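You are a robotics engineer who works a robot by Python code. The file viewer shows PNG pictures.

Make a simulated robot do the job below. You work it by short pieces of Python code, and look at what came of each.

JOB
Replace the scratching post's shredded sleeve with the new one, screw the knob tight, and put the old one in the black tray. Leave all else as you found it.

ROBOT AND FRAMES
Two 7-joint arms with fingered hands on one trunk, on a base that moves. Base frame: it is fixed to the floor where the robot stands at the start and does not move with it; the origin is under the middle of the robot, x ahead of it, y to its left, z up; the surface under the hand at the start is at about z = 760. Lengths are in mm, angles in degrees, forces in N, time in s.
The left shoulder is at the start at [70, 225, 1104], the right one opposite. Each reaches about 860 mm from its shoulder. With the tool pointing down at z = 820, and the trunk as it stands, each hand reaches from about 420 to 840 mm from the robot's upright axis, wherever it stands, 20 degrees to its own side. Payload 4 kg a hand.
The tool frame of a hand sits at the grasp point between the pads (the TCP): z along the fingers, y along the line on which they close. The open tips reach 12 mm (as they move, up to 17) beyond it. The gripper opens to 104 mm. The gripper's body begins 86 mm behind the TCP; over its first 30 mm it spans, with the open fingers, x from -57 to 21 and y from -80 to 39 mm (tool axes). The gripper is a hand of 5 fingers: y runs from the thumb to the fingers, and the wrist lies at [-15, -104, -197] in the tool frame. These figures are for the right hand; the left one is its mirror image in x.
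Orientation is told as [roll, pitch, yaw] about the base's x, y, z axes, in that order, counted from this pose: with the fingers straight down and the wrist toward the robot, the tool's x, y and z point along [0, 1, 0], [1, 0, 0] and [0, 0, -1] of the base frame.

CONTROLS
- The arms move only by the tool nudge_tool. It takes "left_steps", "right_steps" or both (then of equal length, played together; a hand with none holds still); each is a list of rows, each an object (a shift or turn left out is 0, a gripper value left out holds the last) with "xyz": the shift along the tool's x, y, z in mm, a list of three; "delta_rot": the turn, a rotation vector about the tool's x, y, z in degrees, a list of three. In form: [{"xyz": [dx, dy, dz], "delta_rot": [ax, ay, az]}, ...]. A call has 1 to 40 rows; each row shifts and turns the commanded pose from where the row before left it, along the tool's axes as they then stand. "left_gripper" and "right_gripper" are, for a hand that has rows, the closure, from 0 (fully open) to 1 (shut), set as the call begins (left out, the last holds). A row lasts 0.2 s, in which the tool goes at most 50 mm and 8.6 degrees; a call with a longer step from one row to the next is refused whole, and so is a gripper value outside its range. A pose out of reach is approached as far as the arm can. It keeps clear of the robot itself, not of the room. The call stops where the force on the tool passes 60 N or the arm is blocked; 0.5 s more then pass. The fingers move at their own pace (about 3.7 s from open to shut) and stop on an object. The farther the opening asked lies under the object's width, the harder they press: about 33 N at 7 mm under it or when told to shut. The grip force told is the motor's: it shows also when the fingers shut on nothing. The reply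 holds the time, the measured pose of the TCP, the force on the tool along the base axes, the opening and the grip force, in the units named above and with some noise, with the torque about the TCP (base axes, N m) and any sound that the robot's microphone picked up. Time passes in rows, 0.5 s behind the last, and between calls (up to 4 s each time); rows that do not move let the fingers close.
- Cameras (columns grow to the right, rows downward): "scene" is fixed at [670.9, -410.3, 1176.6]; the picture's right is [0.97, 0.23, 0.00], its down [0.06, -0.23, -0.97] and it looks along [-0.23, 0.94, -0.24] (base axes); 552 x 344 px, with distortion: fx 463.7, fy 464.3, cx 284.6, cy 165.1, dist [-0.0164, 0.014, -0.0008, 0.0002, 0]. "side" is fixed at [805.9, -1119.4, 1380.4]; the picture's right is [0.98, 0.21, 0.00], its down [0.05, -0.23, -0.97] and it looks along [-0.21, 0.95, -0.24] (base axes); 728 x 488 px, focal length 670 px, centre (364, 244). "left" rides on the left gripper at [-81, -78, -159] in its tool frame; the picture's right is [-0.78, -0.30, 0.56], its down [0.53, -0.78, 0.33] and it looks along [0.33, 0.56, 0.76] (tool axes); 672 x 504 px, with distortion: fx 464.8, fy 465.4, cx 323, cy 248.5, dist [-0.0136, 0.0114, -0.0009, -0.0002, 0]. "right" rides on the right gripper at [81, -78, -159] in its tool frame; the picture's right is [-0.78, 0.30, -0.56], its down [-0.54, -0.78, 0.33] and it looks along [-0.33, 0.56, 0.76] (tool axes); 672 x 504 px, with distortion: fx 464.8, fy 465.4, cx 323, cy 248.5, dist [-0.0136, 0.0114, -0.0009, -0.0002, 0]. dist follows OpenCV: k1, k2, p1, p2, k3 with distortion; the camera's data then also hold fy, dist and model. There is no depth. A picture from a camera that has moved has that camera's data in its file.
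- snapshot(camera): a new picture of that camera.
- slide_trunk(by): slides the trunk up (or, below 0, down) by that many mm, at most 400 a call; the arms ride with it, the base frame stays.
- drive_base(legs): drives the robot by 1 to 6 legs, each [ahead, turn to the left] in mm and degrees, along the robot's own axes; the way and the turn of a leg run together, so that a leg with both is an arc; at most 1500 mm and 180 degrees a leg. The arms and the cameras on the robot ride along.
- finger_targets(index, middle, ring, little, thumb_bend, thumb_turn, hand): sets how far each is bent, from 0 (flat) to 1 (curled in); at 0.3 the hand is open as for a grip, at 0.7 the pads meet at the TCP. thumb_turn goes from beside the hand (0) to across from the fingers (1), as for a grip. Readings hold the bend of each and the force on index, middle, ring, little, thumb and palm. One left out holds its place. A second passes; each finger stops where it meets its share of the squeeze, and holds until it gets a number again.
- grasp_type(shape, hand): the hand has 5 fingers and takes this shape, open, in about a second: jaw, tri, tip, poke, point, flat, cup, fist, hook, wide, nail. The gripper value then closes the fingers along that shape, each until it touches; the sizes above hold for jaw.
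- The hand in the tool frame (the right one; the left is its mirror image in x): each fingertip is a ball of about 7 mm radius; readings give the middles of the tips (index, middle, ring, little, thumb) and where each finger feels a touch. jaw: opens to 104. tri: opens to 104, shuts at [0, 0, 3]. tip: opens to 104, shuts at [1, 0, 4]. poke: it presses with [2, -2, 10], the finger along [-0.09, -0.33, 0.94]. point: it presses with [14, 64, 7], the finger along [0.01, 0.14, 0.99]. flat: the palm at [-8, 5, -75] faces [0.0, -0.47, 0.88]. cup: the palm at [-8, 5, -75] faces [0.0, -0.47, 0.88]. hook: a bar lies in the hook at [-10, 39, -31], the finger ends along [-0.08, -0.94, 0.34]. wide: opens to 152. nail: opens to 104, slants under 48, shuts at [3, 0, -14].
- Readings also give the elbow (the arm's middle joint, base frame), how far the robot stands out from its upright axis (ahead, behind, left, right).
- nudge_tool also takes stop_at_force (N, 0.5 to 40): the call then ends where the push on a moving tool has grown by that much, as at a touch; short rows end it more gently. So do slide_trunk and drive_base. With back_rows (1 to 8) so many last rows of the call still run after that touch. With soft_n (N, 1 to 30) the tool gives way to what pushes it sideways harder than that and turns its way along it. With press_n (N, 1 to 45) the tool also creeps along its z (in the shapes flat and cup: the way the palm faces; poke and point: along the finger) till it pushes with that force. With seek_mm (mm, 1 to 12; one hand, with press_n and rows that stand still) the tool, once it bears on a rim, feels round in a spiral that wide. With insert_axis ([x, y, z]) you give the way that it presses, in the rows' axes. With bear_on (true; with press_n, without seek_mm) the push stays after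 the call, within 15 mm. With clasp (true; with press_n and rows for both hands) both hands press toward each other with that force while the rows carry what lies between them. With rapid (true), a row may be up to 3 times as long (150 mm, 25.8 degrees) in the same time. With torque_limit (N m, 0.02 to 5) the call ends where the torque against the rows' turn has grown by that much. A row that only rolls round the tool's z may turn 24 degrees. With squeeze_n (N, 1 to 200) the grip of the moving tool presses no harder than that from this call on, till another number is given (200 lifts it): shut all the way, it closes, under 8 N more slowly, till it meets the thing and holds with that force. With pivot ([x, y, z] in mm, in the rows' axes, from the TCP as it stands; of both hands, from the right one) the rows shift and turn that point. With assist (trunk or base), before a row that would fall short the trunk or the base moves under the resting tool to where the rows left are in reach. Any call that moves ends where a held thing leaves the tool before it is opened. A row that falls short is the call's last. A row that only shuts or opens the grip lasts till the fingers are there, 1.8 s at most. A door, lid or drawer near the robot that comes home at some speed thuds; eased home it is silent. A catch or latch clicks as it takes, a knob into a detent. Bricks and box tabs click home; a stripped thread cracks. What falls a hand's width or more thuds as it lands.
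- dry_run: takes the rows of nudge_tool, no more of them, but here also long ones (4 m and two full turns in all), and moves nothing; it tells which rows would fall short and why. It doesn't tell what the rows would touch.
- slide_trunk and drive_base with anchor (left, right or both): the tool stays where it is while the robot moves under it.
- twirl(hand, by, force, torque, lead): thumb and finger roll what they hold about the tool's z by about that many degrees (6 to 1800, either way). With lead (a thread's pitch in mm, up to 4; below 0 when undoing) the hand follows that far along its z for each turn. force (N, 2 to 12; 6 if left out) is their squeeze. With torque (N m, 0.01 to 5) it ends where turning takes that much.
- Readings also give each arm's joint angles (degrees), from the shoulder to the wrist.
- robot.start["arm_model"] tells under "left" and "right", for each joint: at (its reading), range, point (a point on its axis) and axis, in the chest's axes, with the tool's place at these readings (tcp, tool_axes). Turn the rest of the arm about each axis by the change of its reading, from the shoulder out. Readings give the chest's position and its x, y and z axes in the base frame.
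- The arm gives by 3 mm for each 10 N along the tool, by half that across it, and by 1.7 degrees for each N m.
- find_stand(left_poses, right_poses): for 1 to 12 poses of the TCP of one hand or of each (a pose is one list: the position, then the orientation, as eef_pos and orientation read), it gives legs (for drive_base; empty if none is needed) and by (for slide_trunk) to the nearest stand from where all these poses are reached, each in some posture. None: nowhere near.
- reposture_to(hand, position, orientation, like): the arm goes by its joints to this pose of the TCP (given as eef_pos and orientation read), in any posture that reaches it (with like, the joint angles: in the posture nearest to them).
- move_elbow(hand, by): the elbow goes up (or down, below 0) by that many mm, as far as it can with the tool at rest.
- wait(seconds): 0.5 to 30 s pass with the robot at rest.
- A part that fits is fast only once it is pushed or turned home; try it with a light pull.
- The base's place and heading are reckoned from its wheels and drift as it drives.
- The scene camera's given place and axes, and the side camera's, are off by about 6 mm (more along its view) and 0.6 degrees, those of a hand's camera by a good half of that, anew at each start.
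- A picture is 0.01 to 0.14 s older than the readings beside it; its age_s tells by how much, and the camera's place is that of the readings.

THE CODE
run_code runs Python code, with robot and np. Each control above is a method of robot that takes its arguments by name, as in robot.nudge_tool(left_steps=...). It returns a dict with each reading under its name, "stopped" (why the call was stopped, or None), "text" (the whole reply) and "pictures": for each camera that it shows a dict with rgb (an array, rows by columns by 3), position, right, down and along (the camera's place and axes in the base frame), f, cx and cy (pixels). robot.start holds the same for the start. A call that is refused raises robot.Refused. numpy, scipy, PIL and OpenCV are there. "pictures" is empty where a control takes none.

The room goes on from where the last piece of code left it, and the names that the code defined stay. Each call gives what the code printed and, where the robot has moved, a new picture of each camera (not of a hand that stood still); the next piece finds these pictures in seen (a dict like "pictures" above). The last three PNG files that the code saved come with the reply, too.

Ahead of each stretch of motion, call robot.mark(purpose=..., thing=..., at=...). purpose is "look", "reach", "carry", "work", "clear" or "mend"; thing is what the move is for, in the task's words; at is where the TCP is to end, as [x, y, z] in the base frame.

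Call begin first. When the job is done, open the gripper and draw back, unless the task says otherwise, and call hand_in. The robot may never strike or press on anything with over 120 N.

Request:
begin()

```text
The code runs in /workdir/runs/start0.
clock: 0.0
left_eef_pos: [346.1, 398.7, 1021.6]
left_orientation: [0.0, -0.1, 0.1]
left_contact_force: [-0.3, 0.2, 0.2]
left_wrist_torque: [0.01, -0.01, -0.01]
left_width: 104.0
left_gripper_force: 0.0
left_shape: jaw
left_bend: [0.3, 0.3, 0.3, 0.3, 0.3, 0.97]
left_finger forces: [0.1, 0.0, 0.1, 0.0, 0.0, 0.0]
left_fingertips: [[-5.8, 58.2, 2.8], [10.5, 59.5, 3.6], [27.7, 60.5, -0.6], [43.4, 56.9, -19.1], [0.3, -59.2, 1.6]]
left_joint angles: [-1.1, 65.5, 47.6, 135.6, 81.1, -108.2, 27.3]
left_elbow: [83.6, 529.2, 978.8]
right_eef_pos: [593.2, 23.5, 1074.1]
right_orientation: [0.0, 0.0, -0.1]
right_contact_force: [0.2, -0.2, 0.4]
right_wrist_torque: [0.03, 0.01, -0.04]
right_width: 103.7
right_gripper_force: 0.0
right_shape: jaw
right_bend: [0.3, 0.3, 0.3, 0.3, 0.3, 0.97]
right_finger forces: [0.0, 0.0, 0.0, 0.0, 0.0, 0.0]
right_fingertips: [[5.7, 58.0, 2.9], [-11.0, 58.7, 3.7], [-27.9, 59.8, -0.2], [-43.6, 57.1, -18.7], [-0.1, -59.0, 2.4]]
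right_joint angles: [104.6, 11.8, -80.1, 82.5, -112.4, 91.9, -111.6]
right_elbow: [384.6, -272.4, 1192.2]
trunk travel left (down, up): [-599.0, 341.0]
robot x, y, heading: [1.3, -2.9, -0.1]
stands out: [670.0, 270.0, 606.0, 341.0]
chest position: [0.2, -0.5, 1104.4]
chest axes: [[1.0, 0.0, -0.0002], [0.0, 1.0, -0.0002], [0.0002, 0.0002, 1.0]]
at 0 s; pictures: scene, right, left, side
```

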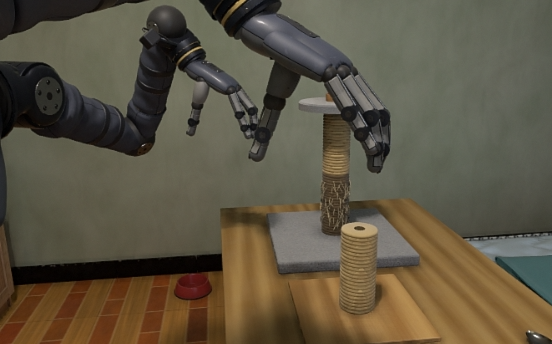

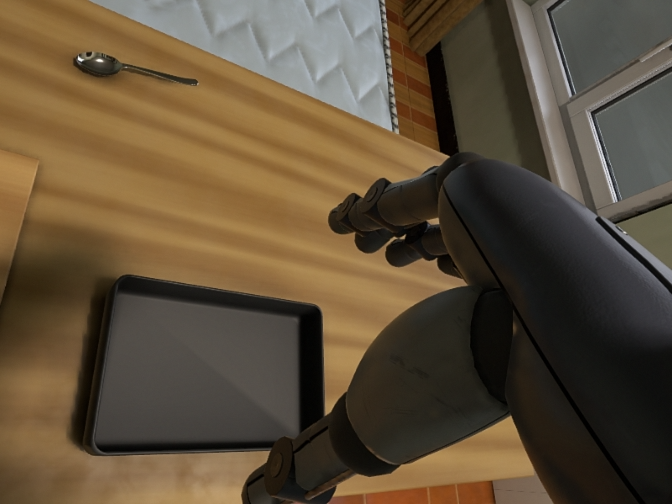

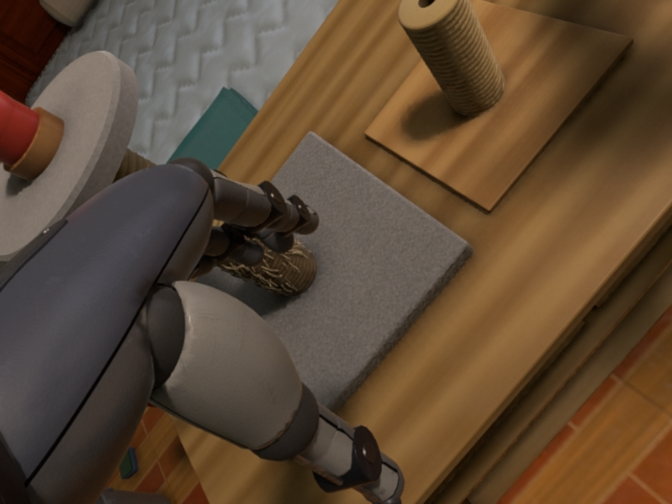

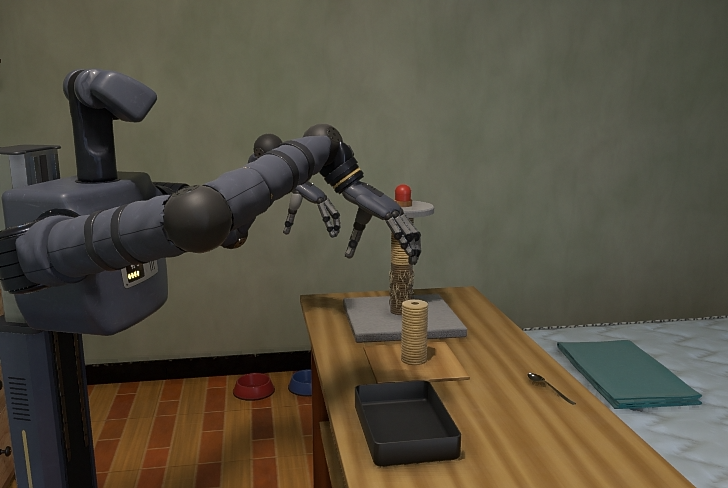

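```python
from PIL import Image
import cv2
print(robot.start.keys())
print(robot.start['arm_model'])
P=robot.start['pictures']
for k,v in P.items():
    print(k,{a:(b if a!='rgb' else b.shape) for a,b in v.items()})
def crop(p,box,s,name):
    im=Image.fromarray(p['rgb']).crop(box)
    im=im.resize((im.width*s,im.height*s),Image.BICUBIC); im.save(name)
crop(P['scene'],(250,70,450,344),4,'a.png')
crop(P['side'],(330,170,490,390),5,'b.png')
crop(P['left'],(0,0,672,504),2,'c.png')
```

```text
dict_keys(['stopped', 'text', 'clock', 'left_eef_pos', 'left_orientation', 'left_contact_force', 'left_wrist_torque', 'left_width', 'left_gripper_force', 'left_shape', 'left_bend', 'left_finger forces', 'left_fingertips', 'left_joint angles', 'left_elbow', 'right_eef_pos', 'right_orientation', 'right_contact_force', 'right_wrist_torque', 'right_width', 'right_gripper_force', 'right_shape', 'right_bend', 'right_finger forces', 'right_fingertips', 'right_joint angles', 'right_elbow', 'trunk travel left (down, up)', 'robot x, y, heading', 'stands out', 'chest position', 'chest axes', 'pictures', 'arm_model'])
{'left': {'at': [-1.08, 65.49, 47.63, 135.62, 81.08, -108.23, 27.32], 'range': [[-66.0, 170.0], [-23.0, 147.0], [-147.0, 147.0], [2.0, 144.0], [-164.0, 164.0], [-115.0, 115.0], [-172.0, 172.0]], 'point': [[69.8, 154.8, 0.1], [69.8, 224.8, 0.1], [69.1, 314.9, -40.9], [81.0, 531.2, -123.5], [138.9, 505.1, -44.7], [241.2, 413.2, 115.0], [274.3, 413.2, 71.1]], 'axis': [[0.0, -1.0, -0.0002], [0.9998, 0.0, -0.0187], [0.0078, -0.91, 0.4146], [0.7272, -0.2795, -0.6269], [-0.4856, 0.436, -0.7577], [-0.3665, -0.8884, -0.2763], [-0.6019, -0.0001, 0.7986]], 'slides': [False, False, False, False, False, False, False], 'tcp': [345.7, 398.2, -82.3], 'tool_axes': [[-0.0001, 1.0, 0.0001], [1.0, 0.0001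, 0.0001], [0.0001, 0.0001, -1.0]]}, 'right': {'at': [104.57, 11.83, -80.09, 82.55, -112.39, 91.87, -111.59], 'range': [[-66.0, 170.0], [-23.0, 147.0], [-147.0, 147.0], [2.0, 144.0], [-164.0, 164.0], [-115.0, 115.0], [-172.0, 172.0]], 'point': [[69.8, -155.2, 0.0], [69.8, -225.2, 0.0], [163.6, -245.5, 24.4], [385.5, -273.6, 85.7], [431.0, -188.0, 114.6], [488.7, 7.9, 166.8], [521.8, 7.9, 122.9]], 'axis': [[0.0, -1.0, -0.0002], [0.2518, 0.0002, -0.9678], [0.9472, -0.2051, 0.2464], [-0.2822, -0.1686, 0.9444], [0.2738, 0.9294, 0.2477], [-0.7427, 0.3679, -0.5595], [0.6018, 0.0003, -0.7986]], 'slides': [False, False, False, False, False, False, False], 'tcp': [593.2, 23.0, -30.5], 'tool_axes': [[-0.0002, 1.0, 0.0002], [1.0, 0.0002, 0.0], [0.0, 0.0002, -1.0]]}}
scene {'position': array([ 670.9, -410.3, 1176.6]), 'right': array([0.9722, 0.234 , 0.    ]), 'down': array([ 0.0565, -0.2346, -0.9705]), 'along': array([-0.2271,  0.9435, -0.2413]), 'f': 463.7, 'cx': 284.6, 'cy': 165.1, 'fy': 464.3, 'dist': array([-0.0164,  0.014 , -0.0008,  0.0002,  0.    ]), 'model': 'radial', 'age_s': 0.069, 'rgb': (344, 552, 3)}
right {'position': array([ 516.5,  104. , 1233.6]), 'right': array([ 0.2961, -0.7756,  0.5575]), 'down': array([-0.7773, -0.5349, -0.3313]), 'along': array([ 0.5551, -0.3352, -0.7612]), 'f': 464.8, 'cx': 323.0, 'cy': 248.5, 'fy': 465.4, 'dist': array([-0.0136,  0.0114, -0.0009, -0.0002,  0.    ]), 'model': 'radial', 'age_s': 0.067, 'rgb': (504, 672, 3)}
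left {'position': array([ 266.8,  317.5, 1179.8]), 'right': array([-0.2943, -0.7764, -0.5573]), 'down': array([-0.777 ,  0.5339, -0.3334]), 'along': array([ 0.5565,  0.3348, -0.7605]), 'f': 464.8, 'cx': 323.0, 'cy': 248.5, 'fy': 465.4, 'dist': array([-0.0136,  0.0114, -0.0009, -0.0002,  0.    ]), 'model': 'radial', 'age_s': 0.071, 'rgb': (504, 672, 3)}
side {'position': array([  805.9, -1119.4,  1380.4]), 'right': array([0.9774, 0.2115, 0.    ]), 'down': array([ 0.0497, -0.2299, -0.972 ]), 'along': array([-0.2056,  0.95  , -0.2352]), 'f': 670.4, 'cx': 364.0, 'cy': 244.0, 'age_s': 0.085, 'rgb': (488, 728, 3)}
at 0 s; pictures: a.png, b.png, c.png
```

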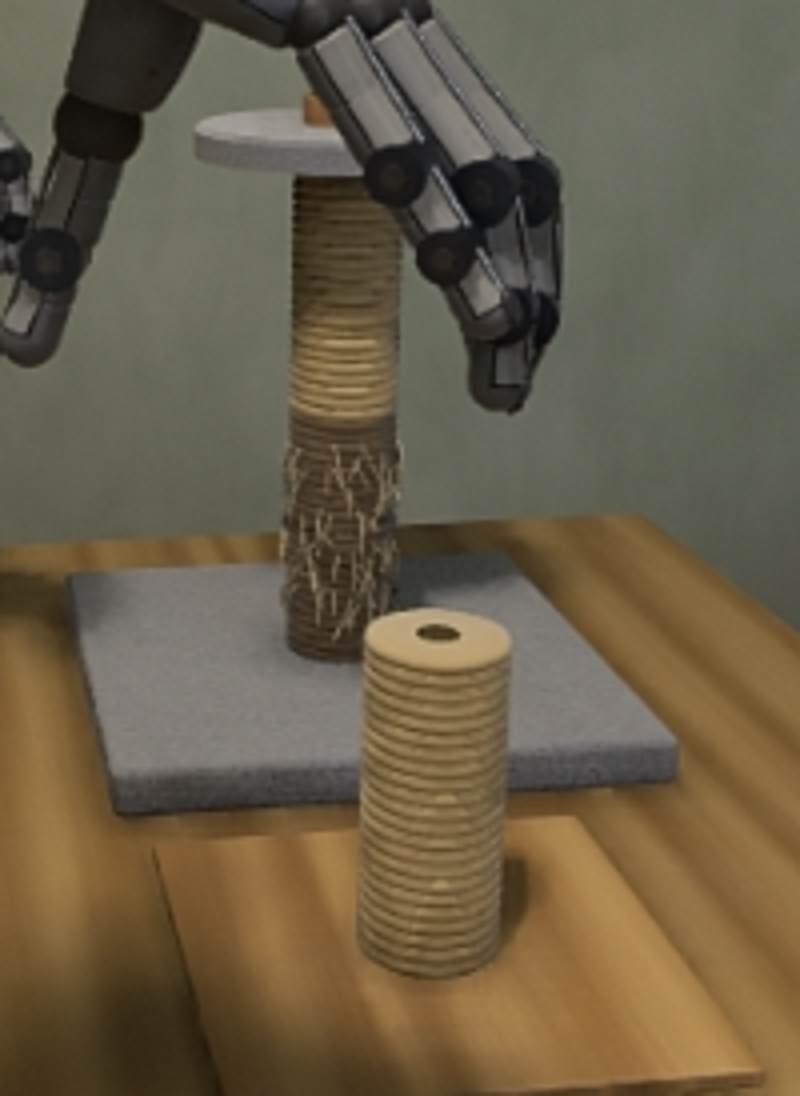

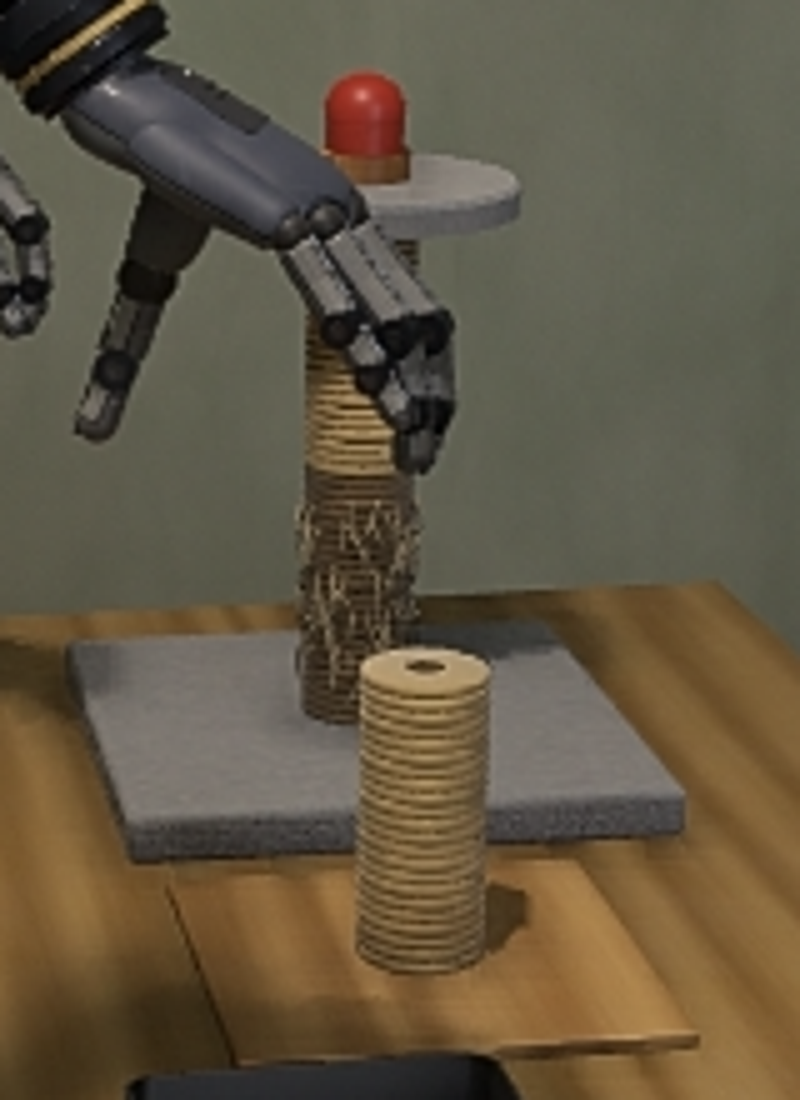

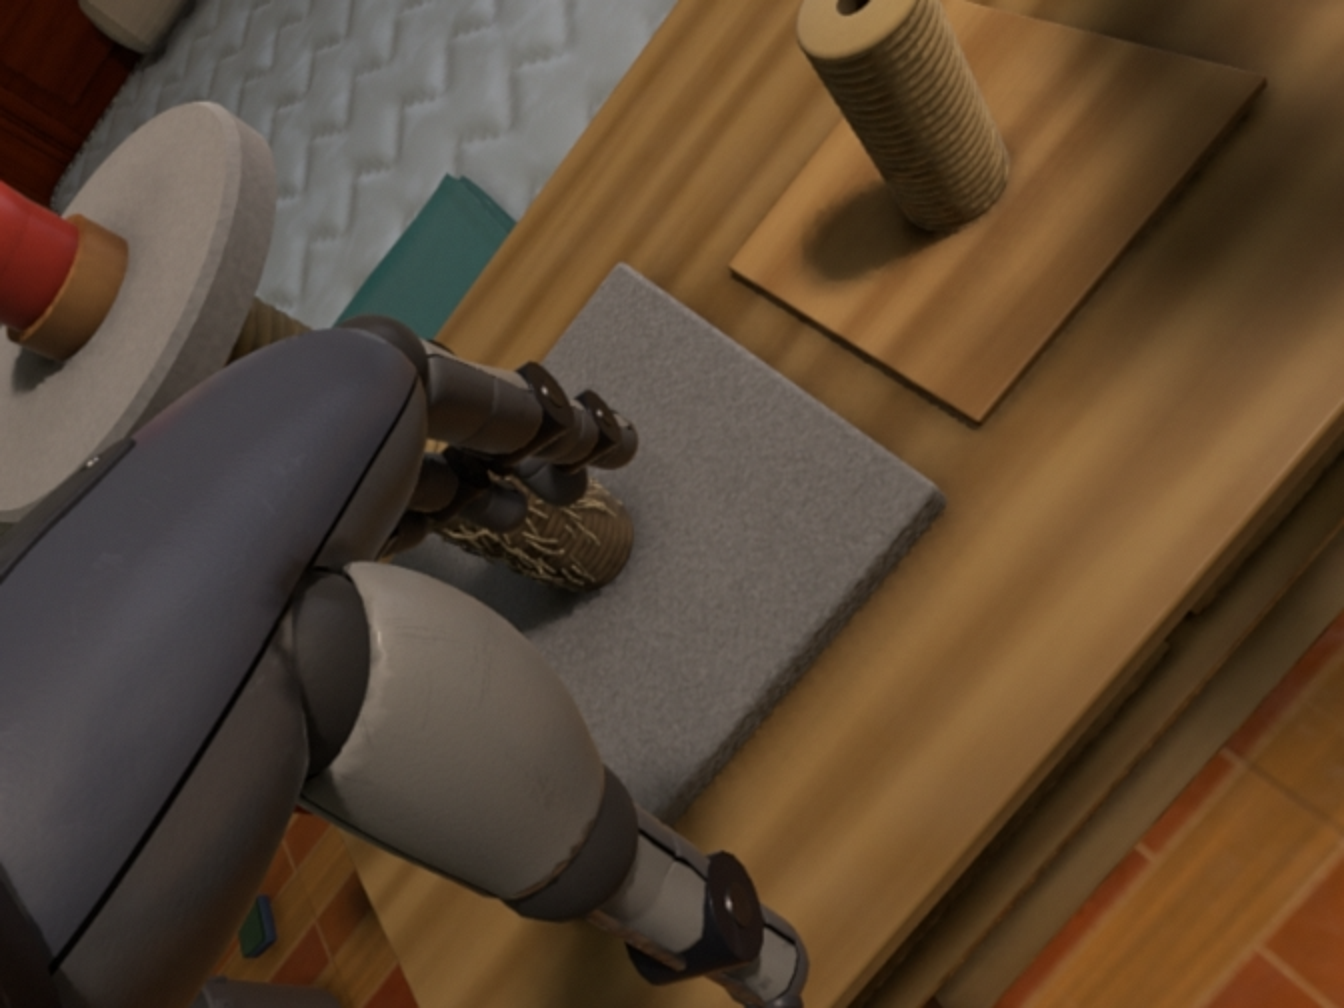

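```python
from scipy.spatial.transform import Rotation as Rot
from scipy.optimize import least_squares
def KD(p):
    K=np.array([[p['f'],0,p['cx']],[0,p.get('fy',p['f']),p['cy']],[0,0,1.]])
    return K,np.array(p.get('dist',np.zeros(5)),float)
def Rc(p): return np.array([p['right'],p['down'],p['along']],float)
def ray(p,uv):
    K,D=KD(p)
    n=cv2.undistortPoints(np.array([[uv]],float),K,D)[0,0]
    d=Rc(p).T@np.array([n[0],n[1],1.]); return np.array(p['position'],float),d/np.linalg.norm(d)
def proj(p,X):
    K,D=KD(p); X=np.atleast_2d(np.array(X,float))
    c=(X-np.array(p['position']))@Rc(p).T
    return cv2.projectPoints(c,np.zeros(3),np.zeros(3),K,D)[0][:,0]
def onz(p,uv,z):
    o,d=ray(p,uv); return o+d*(z-o[2])/d[2]
def tri(*obs):
    A=np.zeros((3,3));b=np.zeros(3);rs=[ray(p,uv) for p,uv in obs]
    for o,d in rs:
        M=np.eye(3)-np.outer(d,d);A+=M;b+=M@o
    X=np.linalg.solve(A,b)
    return X.round(1),[round(float(np.linalg.norm(np.cross(X-o,d))),1) for o,d in rs]
np.set_printoptions(suppress=True,precision=2)
sc=lambda x,y:(250+x/4-.5+.125,70+y/4-.5+.125)
sd=lambda x,y:(330+x/5-.5+.1,170+y/5-.5+.1)
lf=lambda x,y:(x/2-.25,y/2-.25)
S,D_,L,R_=P['scene'],P['side'],P['left'],P['right']
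print('base top corner near-left',tri((S,sc(113,783)),(D_,sd(130,826)),(L,lf(938,490))))
print('base top corner near-right',tri((S,sc(677,742)),(D_,sd(685,795)),(L,lf(622,263))))
print('board far-left',tri((S,sc(153,846)),(D_,sd(168,884)),(L,lf(980,421))))
print('board far-right',tri((S,sc(573,817)),(D_,sd(572,858)),(L,lf(730,266))))
print('board near-left',tri((D_,sd(235,1062)),(L,lf(1266,77))))
print('board near-right',tri((S,sc(763,1072)),(D_,sd(698,1036)),(R_,(39,159))))
print('new top hole',tri((S,sc(437,632)),(D_,sd(425,666)),(L,lf(853,0))))
for z in (760,):
  print('base bottom nl',onz(S,sc(116,815),z),onz(D_,sd(133,862),z))
  print('base bottom nr',onz(S,sc(677,780),z),onz(D_,sd(685,830),z))
for z in (778,):
  for a,b in (((68,575),(68,645)),((505,553),(545,622)),((113,783),(130,826)),((677,742),(685,795))):
    print(onz(S,sc(*a),z),onz(D_,sd(*b),z))
  print(onz(L,lf(938,490),z),onz(L,lf(622,263),z))
```

```text
base top corner near-left (array([468.2, 355.5, 787.8]), [5.3, 3.0, 3.7])
base top corner near-right (array([725. , 451.2, 789.1]), [6.1, 1.9, 6.5])
board far-left (array([494.3, 324.1, 774. ]), [5.8, 2.9, 3.5])
board far-right (array([676.8, 393.2, 774.5]), [6.1, 2.9, 5.2])
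board near-left (array([559.8, 141.8, 775. ]), [0.2, 0.2])
board near-right (array([748.5, 211.2, 774.3]), [3.5, 2.9, 0.7])
new top hole (array([620.9, 270.3, 908.3]), [4.6, 2.6, 3.4])
base bottom nl [469.29 378.21 760.  ] [461.07 383.44 760.  ]
base bottom nr [733.07 479.6  760.  ] [722.92 483.75 760.  ]
[369.35 649.54 778.  ] [361.56 652.59 778.  ]
[634.3  755.98 778.  ] [623.57 753.01 778.  ]
[468.57 375.45 778.  ] [459.23 385.1  778.  ]
[732.03 485.08 778.  ] [722.16 485.42 778.  ]
[469.36 354.86 778.  ] [728.24 451.51 778.  ]
at 0 s; pictures: none, as the robot has not moved
```

```python
def snap(cam,n=4):
    ims=[];p=None
    for i in range(n):
        p=robot.snapshot(camera=cam)['pictures'][cam]; ims.append(p['rgb'].astype(float))
    p=dict(p); p['rgb']=np.mean(ims,0).round().astype(np.uint8); return p
from PIL import ImageDraw
def zoom(p,box,s,name,pts=None,grid=10,gain=1.0,lines=None):
    a=p['rgb'].astype(float)
    if gain!=1: a=255*(a/255)**(1/gain)
    im=Image.fromarray(a.clip(0,255).astype(np.uint8)).crop(box)
    im=im.resize((im.width*s,im.height*s),Image.BICUBIC); d=ImageDraw.Draw(im)
    T=lambda u,v:((u-box[0]+.5)*s,(v-box[1]+.5)*s)
    if grid:
        for u in range(-(-box[0]//grid)*grid,box[2],grid):
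            x=T(u,0)[0]; d.line([(x,0),(x,8)],fill='cyan'); d.text((x+2,8),str(u),fill='cyan')
        for v in range(-(-box[1]//grid)*grid,box[3],grid):
            y=T(0,v)[1]; d.line([(0,y),(8,y)],fill='cyan'); d.text((10,y-5),str(v),fill='cyan')
    if pts is not None:
        for u,v in proj(p,pts):
            x,y=T(u,v); d.ellipse([x-2,y-2,x+2,y+2],fill='lime')
    if lines is not None:
        for l in lines: d.line([T(u,v) for u,v in proj(p,l)],fill='lime')
    if name: im.save(name)
    return im
R0=np.array([[0,1,0],[1,0,0],[0,0,-1.]]).T
def Rof(o): return Rot.from_euler('xyz',o,degrees=True).as_matrix()@R0
def oof(R): return Rot.from_matrix(R@R0.T).as_euler('xyz',degrees=True)
def tips(r,h): return np.array(r[h+'_eef_pos'])+np.array(r[h+'_fingertips'])@Rof(r[h+'_orientation']).T
r0=robot.snapshot(camera='scene'); print(r0['text'])
A={c:snap(c) for c in ('scene','side','left','right')}
tp=np.vstack([tips(robot.start,'left'),tips(robot.start,'right')])
zoom(A['scene'],(170,70,410,190),6,'a.png',tp,gain=1.4)
zoom(A['side'],(270,170,450,280),8,'b.png',tp,gain=1.4)
zoom(A['side'],(330,280,590,480),5,'c.png',gain=1.4)
```

```text
taken
at 0 s; pictures: a.png, b.png, c.png
```

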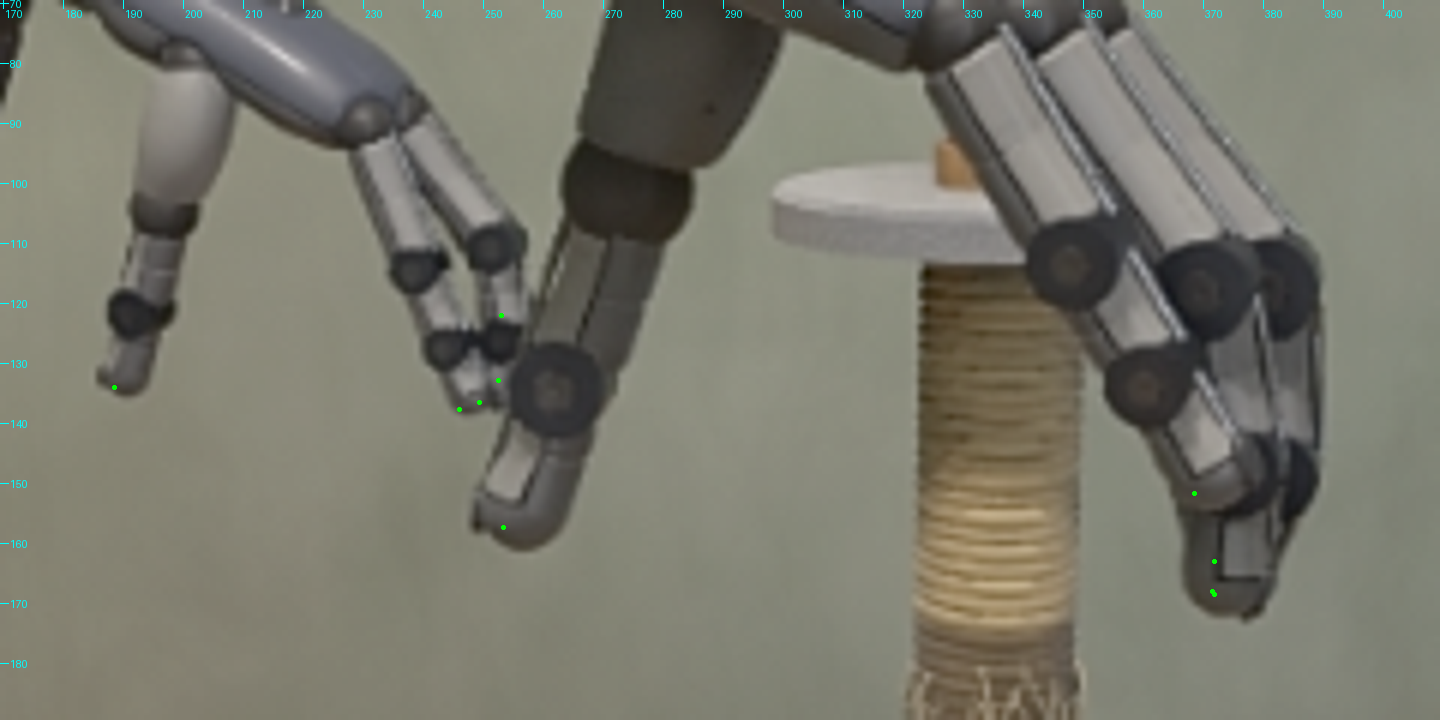

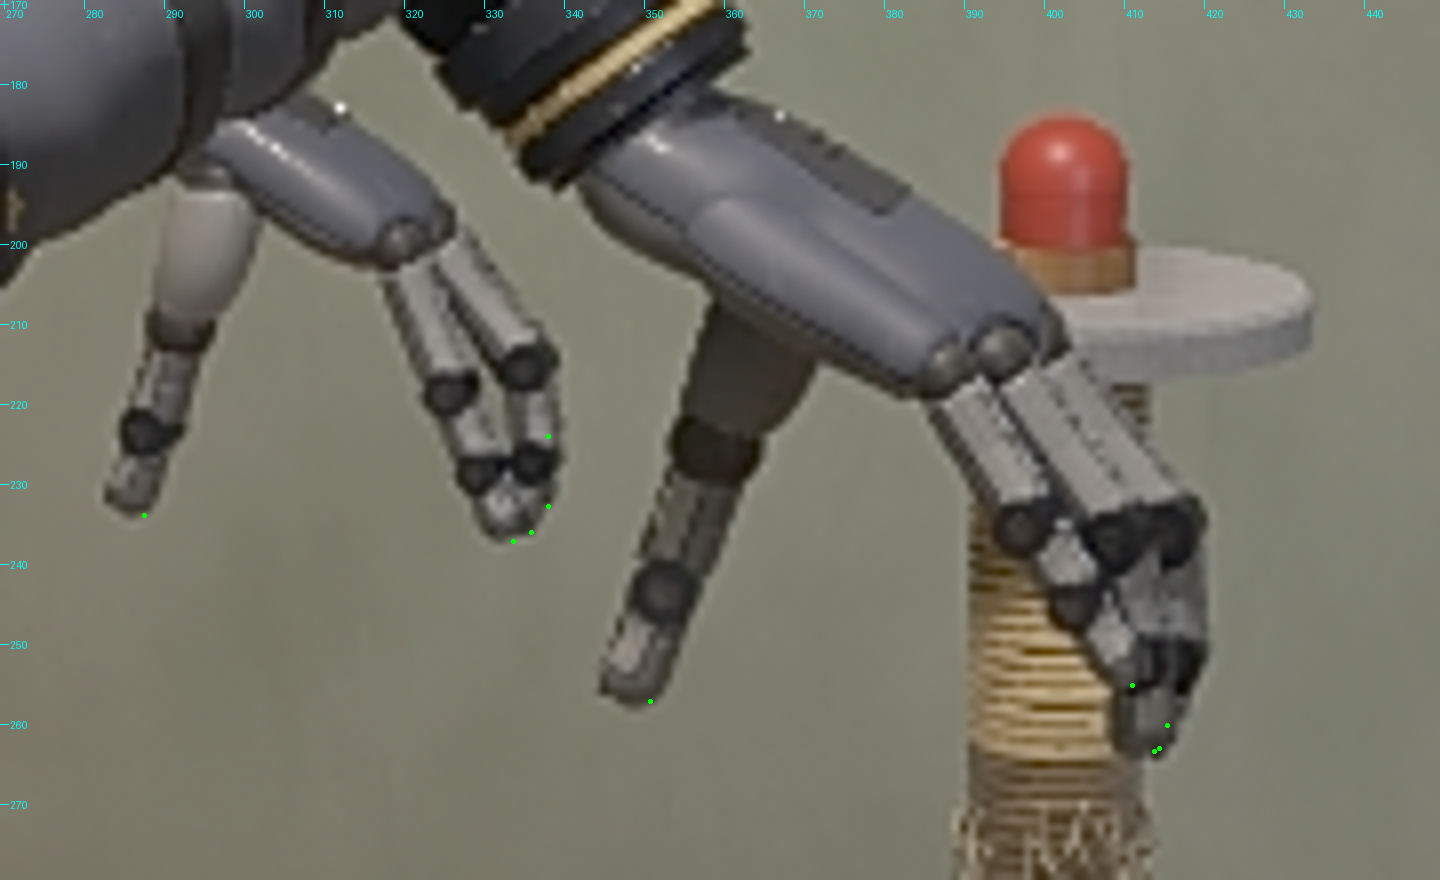

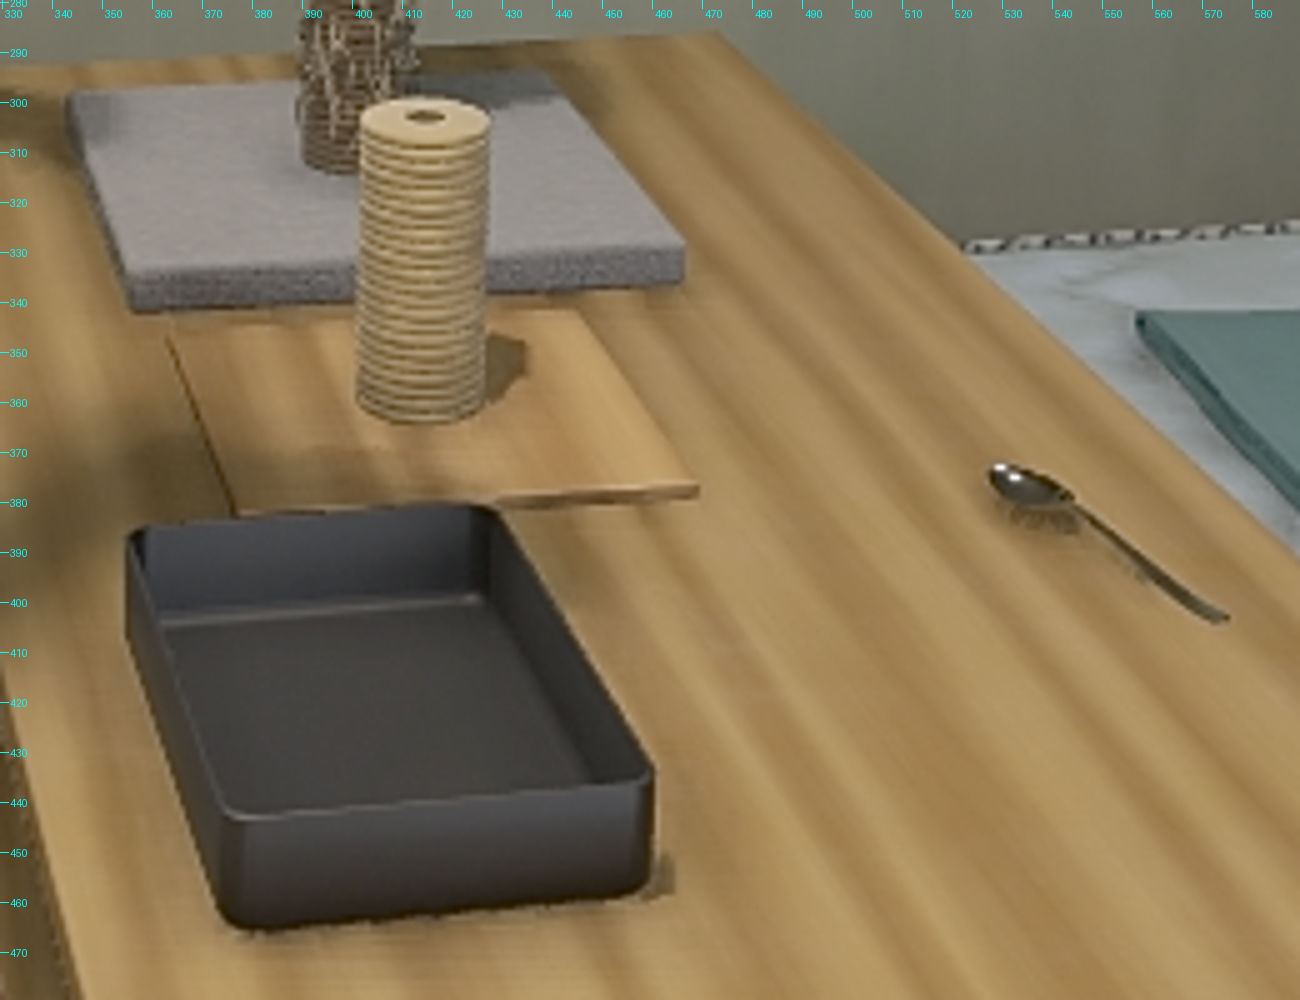

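```python
zoom(A['left'],(0,0,672,504),2,'a.png',tips(robot.start,'left'),grid=20,gain=1.6)
zoom(A['right'],(0,0,672,504),2,'b.png',tips(robot.start,'right'),grid=20,gain=1.6)
zoom(A['scene'],(210,160,552,344),4,'c.png',gain=1.4)
```

```text
at 0 s; pictures: a.png, b.png, c.png
```

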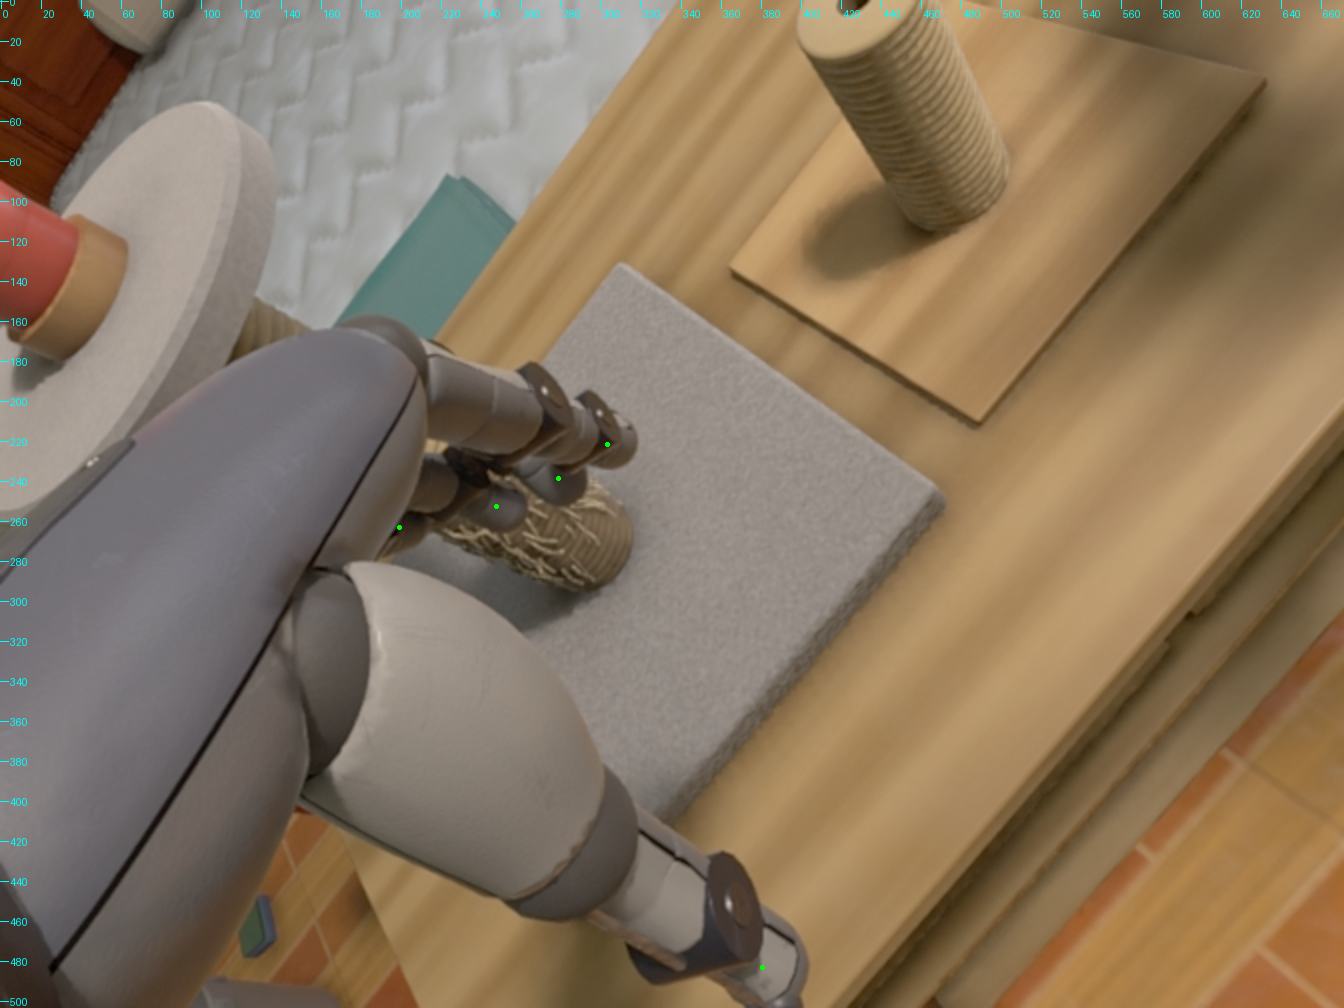

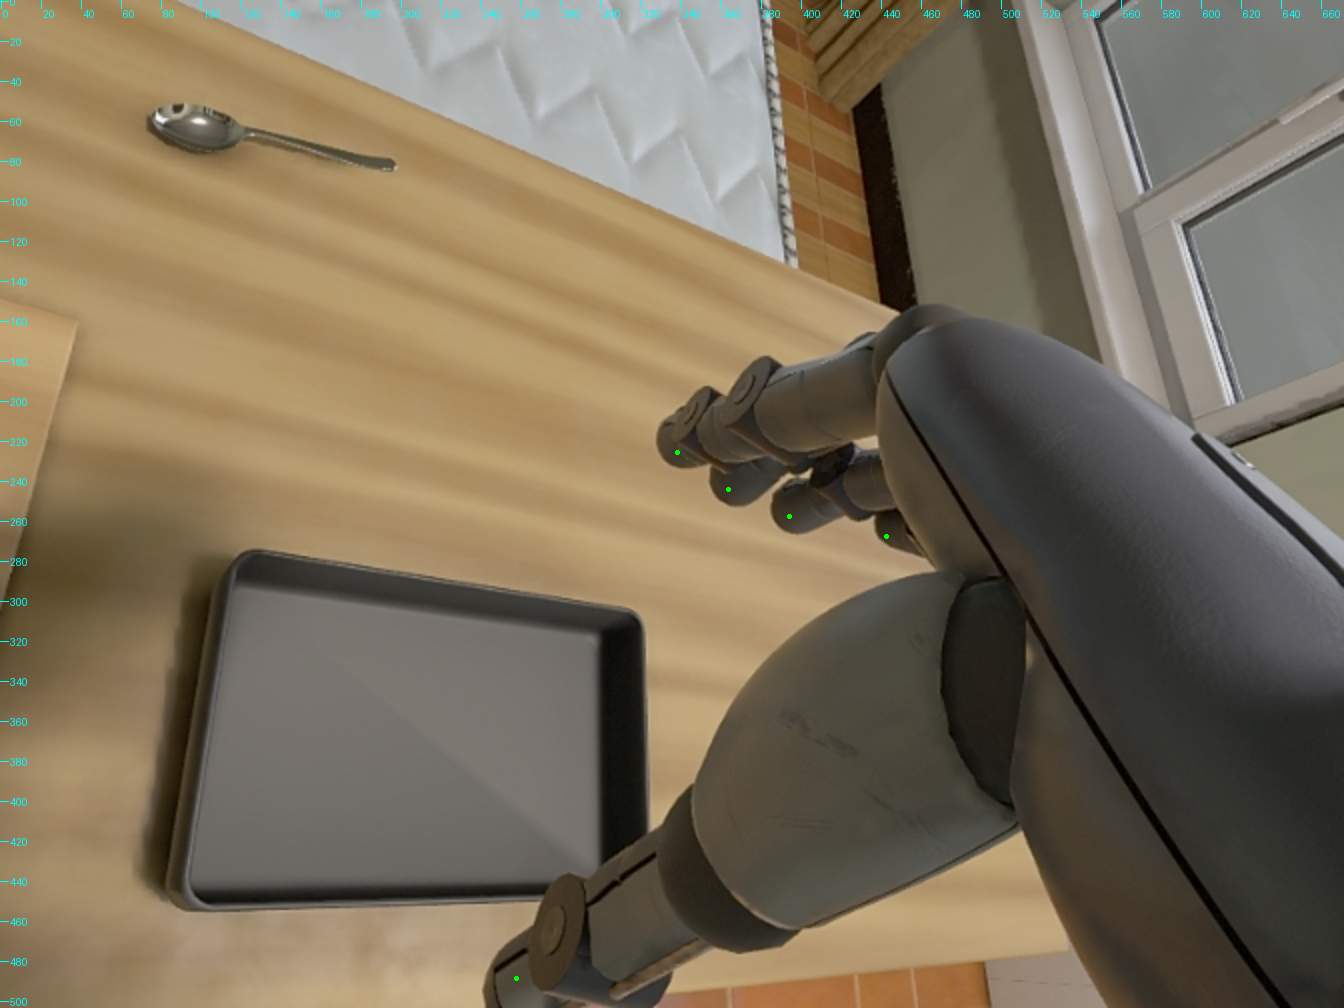

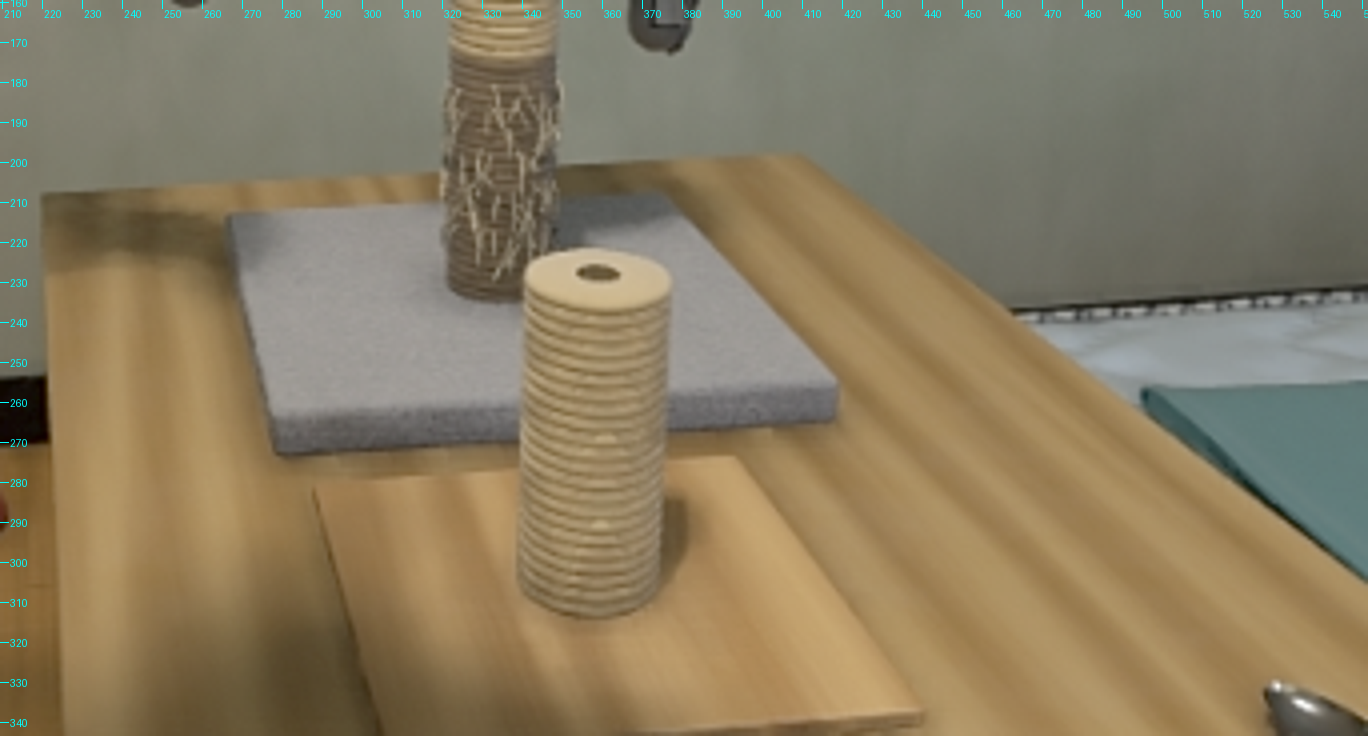

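```python
Z=lambda x0,y0,s:(lambda x,y:(x0+x/s-.5,y0+y/s-.5))
sA=Z(170,70,6); sC=Z(210,160,4); dB=Z(270,170,8); dC=Z(330,280,5); h2=Z(0,0,2)
def corr(p,c):
    q=dict(p); R=Rc(p)
    q['position']=np.array(p['position'])+R.T@c[:3]
    R2=Rot.from_rotvec(np.radians(c[3:])).as_matrix()@R
    q['right'],q['down'],q['along']=R2; return q
tl,tr=tips(robot.start,'left'),tips(robot.start,'right')
names=['scene','side','left','right']
def sq(c,a,w,l,z):
    u=np.array([np.cos(a),np.sin(a)]);v=np.array([-u[1],u[0]])
    return {k:np.r_[c+u*i*w/2+v*j*l/2,z] for k,(i,j) in dict(nl=(-1,-1),nr=(1,-1),fl=(-1,1),fr=(1,1)).items()}
def sil(p,uv,c,r):
    o,d=ray(p,uv); n=np.array([-d[1],d[0]]);n/=np.linalg.norm(n)
    t=((c-o[:2])@d[:2])/(d[:2]@d[:2])
    return (abs((c-o[:2])@n)-r)/t*p['f']
x0=np.r_[np.zeros(24), 550,530,.35,272,785, 620,265,.35,196,196,772, 620,270,905,28, 18,68]
def res(x,show=False):
    C={n:corr(A[n],x[6*i:6*i+6]) for i,n in enumerate(names)}
    g=x[24:]; B=sq(g[0:2],g[2],g[3],g[3],g[4]); W=sq(g[5:7],g[7],g[8],g[9],g[10]); N=g[11:14]; r=g[14]
    ob=[('scene',sC(274,420),B['nl'],1),('scene',sC(838,381),B['nr'],1),('scene',sC(227,214),B['fl'],1),('scene',sC(665,193),B['fr'],1),
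     ('side',dC(130,274),B['nl'],1),('side',dC(686,243),B['nr'],1),('side',dC(67,92),B['fl'],1),('side',dC(546,71),B['fr'],1),
     ('left',h2(941,490),B['nl'],1),('left',h2(621,261),B['nr'],1),
     ('scene',sC(313,486),W['fl'],.7),('scene',sC(734,456),W['fr'],.7),('scene',sC(924,711),W['nr'],.7),
     ('side',dC(167,333),W['fl'],.7),('side',dC(572,309),W['fr'],.7),('side',dC(699,484),W['nr'],.7),('side',dC(236,511),W['nl'],.7),
     ('left',h2(979,421),W['fl'],.7),('left',h2(729,267),W['fr'],.7),('left',h2(1267,77),W['nl'],.7),('right',h2(78,319),W['nr'],.7),
     ('scene',sC(598,272),N,.5),('side',dC(426,116),N,.5),
     ('scene',sA(126,374),tl[4],1),('scene',sA(525,510),tr[4],1.5),('scene',sA(1225,577),tr[1],1.5),('scene',sA(468,394),tl[0],1),
     ('side',dB(131,495),tl[4],1),('side',dB(635,678),tr[4],1),('side',dB(1143,728),tr[1],1),('side',dB(502,519),tl[0],1),
     ('left',h2(612,443),tl[0],2.5),('left',h2(562,480),tl[1],2.5),('left',h2(502,507),tl[2],2.5),
     ('right',h2(682,442),tr[0],2.5),('right',h2(735,480),tr[1],2.5),('right',h2(797,507),tr[2],2.5)]
    e=[]
    for c,uv,X,s in ob:
        d=(proj(C[c],X)[0]-uv); e+=list(d/s)
        if show: print(c,np.round(uv),d)
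    ss=[('scene',sC(524,290),N[:2],r),('scene',sC(671,290),N[:2],r),('scene',sC(517,575),N[:2],r),('scene',sC(661,575),N[:2],r),
     ('side',dC(360,125),N[:2],r),('side',dC(490,125),N[:2],r),('side',dC(356,395),N[:2],r),('side',dC(485,395),N[:2],r),
     ('left',h2(806,55),N[:2],r),('left',h2(900,207),N[:2],r),('left',h2(943,8),N[:2],r),('left',h2(1005,145),N[:2],r),
     ('scene',sA(919,290),g[:2],r),('scene',sA(913,600),g[:2],r),('scene',sA(1076,600),g[:2],r),('scene',sA(1082,400),g[:2],r),
     ('side',dB(970,560),g[:2],r),('side',dB(968,740),g[:2],r),('side',dB(1149,400),g[:2],r),('left',h2(262,299),g[:2],r),('left',h2(305,324),g[:2],r),
     ('side',dB(1136,265),g[:2],g[15]),('scene',sA(935,165),g[:2],g[15]),('left',h2(105,226),g[:2],g[15]),('left',h2(35,351),g[:2],g[15]),
     ('side',dB(1313,315),g[:2],g[16]),('scene',sA(772,213),g[:2],g[16]),('left',h2(243,119),g[:2],g[16])]
    for c,uv,cc,rr in ss:
        d=sil(C[c],uv,cc,rr); e.append(d/.6)
        if show: print('sil',c,np.round(uv),round(d,2))
    for obs in ([('side',dC(1229,619)),('right',h2(397,165))],[('side',dC(1136,312)),('scene',sC(1141,388)),('left',h2(448,174))],[('side',dC(716,31)),('scene',sC(802,152))]):
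        rs=[ray(C[c],uv) for c,uv in obs];M=[np.eye(3)-np.outer(d,d) for o,d in rs]
        X=np.linalg.solve(sum(M),sum(m@o for m,(o,d) in zip(M,rs)))
        if show: print('free',X)
        for c,uv in obs: e+=list((proj(C[c],X)[0]-uv)/1.2)
    for i in range(4):
        k=1 if i<2 else .55
        e+=list(x[6*i:6*i+3]/(np.array([3.5,3.5,6])*k))+list(x[6*i+3:6*i+6]/(.4*k))
    return np.array(e)
sol=least_squares(res,x0); res(sol.x,True)
print(sol.x[:24].reshape(4,6)); print(sol.x[24:]); print(np.sqrt(np.diag(np.linalg.inv(sol.jac.T@sol.jac)))[24:])
CC={n:sol.x[6*i:6*i+6] for i,n in enumerate(names)}
C={n:corr(A[n],CC[n]) for n in names}
```

```text
scene [278. 264.] [-0.52 -0.54]
scene [419. 255.] [-1.69  1.42]
scene [266. 213.] [-0.88  0.49]
scene [376. 208.] [-1.71  1.18]
side [356. 334.] [-0.9   0.35]
side [467. 328.] [-0.29  1.82]
side [343. 298.] [-0.52  0.48]
side [439. 294.] [0.17 1.32]
left [470. 244.] [-1.32  0.02]
left [310. 130.] [-1.95 -3.01]
scene [288. 281.] [ 0.27 -0.  ]
scene [393. 274.] [-1.7   0.42]
scene [440. 337.] [-1.52 -1.08]
side [363. 346.] [0.06 0.66]
side [444. 341.] [0.23 1.29]
side [469. 376.] [-0.25  1.34]
side [377. 382.] [0.69 1.43]
left [489. 210.] [0.11 0.23]
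left [364. 133.] [-2.13 -1.62]
left [633.  38.] [ 0.25 -0.14]
right [ 38. 159.] [ 0.07 -0.32]
scene [359. 228.] [0.19 0.06]
side [415. 303.] [ 0.26 -0.06]
scene [190. 132.] [0.76 0.21]
scene [257. 154.] [2.29 1.02]
scene [374. 166.] [1.25 0.33]
scene [248. 135.] [0.69 0.57]
side [286. 231.] [ 0.25 -1.35]
side [349. 254.] [-0.34 -0.94]
side [412. 260.] [-0.17 -0.74]
side [332. 234.] [-0.08 -0.7 ]
left [306. 221.] [1.76 0.81]
left [280. 240.] [ 0.86 -0.38]
left [250. 253.] [-1.5   0.61]
right [340. 220.] [0.4  1.89]
right [367. 240.] [-0.83  1.13]
right [398. 253.] [-1.29  1.42]
sil scene [340. 232.] 0.32
sil scene [377. 232.] -0.16
sil scene [339. 303.] -0.35
sil scene [375. 303.] 1.21
sil side [402. 304.] 0.36
sil side [428. 304.] -0.54
sil side [401. 358.] -0.12
sil side [426. 358.] 0.26
sil left [402.  27.] 0.43
sil left [450. 103.] -0.35
sil left [471.   4.] -0.77
sil left [502.  72.] 0.99
sil scene [323. 118.] -0.31
sil scene [322. 170.] -0.42
sil scene [349. 170.] 0.69
sil scene [350. 136.] 0.48
sil side [391. 240.] 0.17
sil side [390. 262.] -0.01
sil side [413. 220.] -0.74
sil left [130. 149.] -0.23
sil left [152. 162.] -0.43
sil side [412. 203.] -0.73
sil scene [325.  97.] 0.03
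sil left [ 52. 112.] 0.45
sil left [ 17. 175.] -0.23
sil side [434. 209.] -0.39
sil scene [298. 105.] 0.36
sil left [121.  59.] -0.02
free [961.23 142.89 766.25]
free [930.05 557.97 751.94]
free [723.08 798.73 791.03]
[[ -8.1   -0.58 -11.87   0.33  -0.33  -0.01]
 [  4.87   3.79   3.09   0.14   0.05   0.56]
 [ -3.26  -1.85   7.93   0.35  -0.31   0.15]
 [ -1.12   2.04   0.31  -0.1    0.02  -0.24]]
[551.06 535.23   0.35 276.92 781.75 624.13 270.51   0.37 197.12 196.85
 765.68 624.18 271.58 903.58  28.59  23.33  78.46]
[0.99 1.15 0.   1.38 1.51 0.96 1.16 0.   0.99 0.94 1.31 0.89 1.14 1.11
 0.22 0.34 0.58]
at 0 s; pictures: none, as the robot has not moved
```

```python
PC=sol.x[24:26].copy(); NC=sol.x[35:37].copy()
def zfront(p,uv,c,r):
    o,d=ray(p,uv); t=(np.linalg.norm(c-o[:2])-r)/np.linalg.norm(d[:2]); return round(o[2]+t*d[2],1)
for n,c,uv,r in [('knob top','side',dB(1064,116),0),('collar top','side',dB(1064,254),23),('collar bot','side',dB(1080,294),23),('plat top','side',dB(1110,338),78),('plat bot','side',dB(1110,382),78),
  ('plat top','scene',sA(990,224),78),('plat bot','scene',sA(990,264),78),('joint','scene',sA(995,641),28.5),('joint','side',dB(1058,762),28.5),('bot','scene',sC(498,302),28.5),('bot','side',dC(345,174),28.5),('cyl top','side',dB(1064,195),20)]:
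    print(n,c,zfront(C[c],uv,PC,r))
print('new bot',zfront(C['scene'],sC(590,617),NC,28.5),zfront(C['side'],dC(420,423),NC,28.5))
print('knob dia',(1129-1000)/8/670.4*np.dot(np.r_[PC,1100]-C['side']['position'],C['side']['along']))
print('hole dia',(620-576)/4/463.7*np.dot(np.r_[NC,903]-C['scene']['position'],C['scene']['along']))
for a,b in [((126,530),(183,905)),((494,503),(240,548)),((656,775),(643,612))]:
    print('tray rim',tri((C['side'],dC(*a)),(C['right'],h2(*b))))
for a in [(126,530),(494,503),(656,775),(228,818)]: print(onz(C['side'],dC(*a),803))
for a in [(183,905),(240,548),(643,612)]: print(onz(C['right'],h2(*a),803))
print('table')
for c,uv in [('scene',sC(41,193)),('scene',sC(802,152)),('scene',sC(64,730)),('scene',sC(1360,575)),('side',(299.5,295)),('side',dC(716,31)),('side',dC(82,995)),('side',dC(1295,555)),('left',h2(1340,420)),('left',h2(860,1000)),('left',h2(345,840)),('left',h2(418,1000)),('left',h2(675,0)),('right',h2(215,0)),('right',h2(900,310)),('right',h2(680,995)),('right',h2(1065,950))]:
    print(c,onz(C[c],uv,760))
```

```text
knob top side 1123.7
collar top side 1083.9
collar bot side 1071.4
plat top side 1068.3
plat bot side 1054.8
plat top scene 1069.7
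plat bot scene 1056.9
joint scene 918.9
joint side 921.6
bot scene 787.8
bot side 788.6
cyl top side 1102.0
new bot 768.0 771.3
knob dia 40.57166634066997
hole dia 17.391514292183203
tray rim (array([541.1,  40.2, 805.4]), [2.1, 2.1])
tray rim (array([677. ,  95.1, 806. ]), [1.5, 1.5])
tray rim (array([ 756.6, -104.4,  809.3]), [0.1, 0.1])
[542.05  45.64 803.  ]
[677.56 102.86 803.  ]
[756.08 -92.97 803.  ]
[ 622.43 -152.58  803.  ]
[539.23  39.34 803.  ]
[676.61  94.71 803.  ]
[ 760.07 -107.49  803.  ]
table
scene [225.76 688.11 760.  ]
scene [727.79 897.89 760.  ]
scene [445.59 136.22 760.  ]
scene [943.63 362.31 760.  ]
side [227.08 680.69 760.  ]
side [718.46 898.63 760.  ]
side [ 584.4  -195.91  760.  ]
side [994.83 222.38 760.  ]
left [416.15 215.33 760.  ]
left [296.4  493.14 760.  ]
left [484.34 782.5  760.  ]
left [376.5  740.88 760.  ]
left [933.47 339.81 760.  ]
right [984.85 280.   760.  ]
right [1206.2 -278.4  760. ]
right [ 591.56 -228.16  760.  ]
right [ 731.46 -559.27  760.  ]
at 0 s; pictures: none, as the robot has not moved
```

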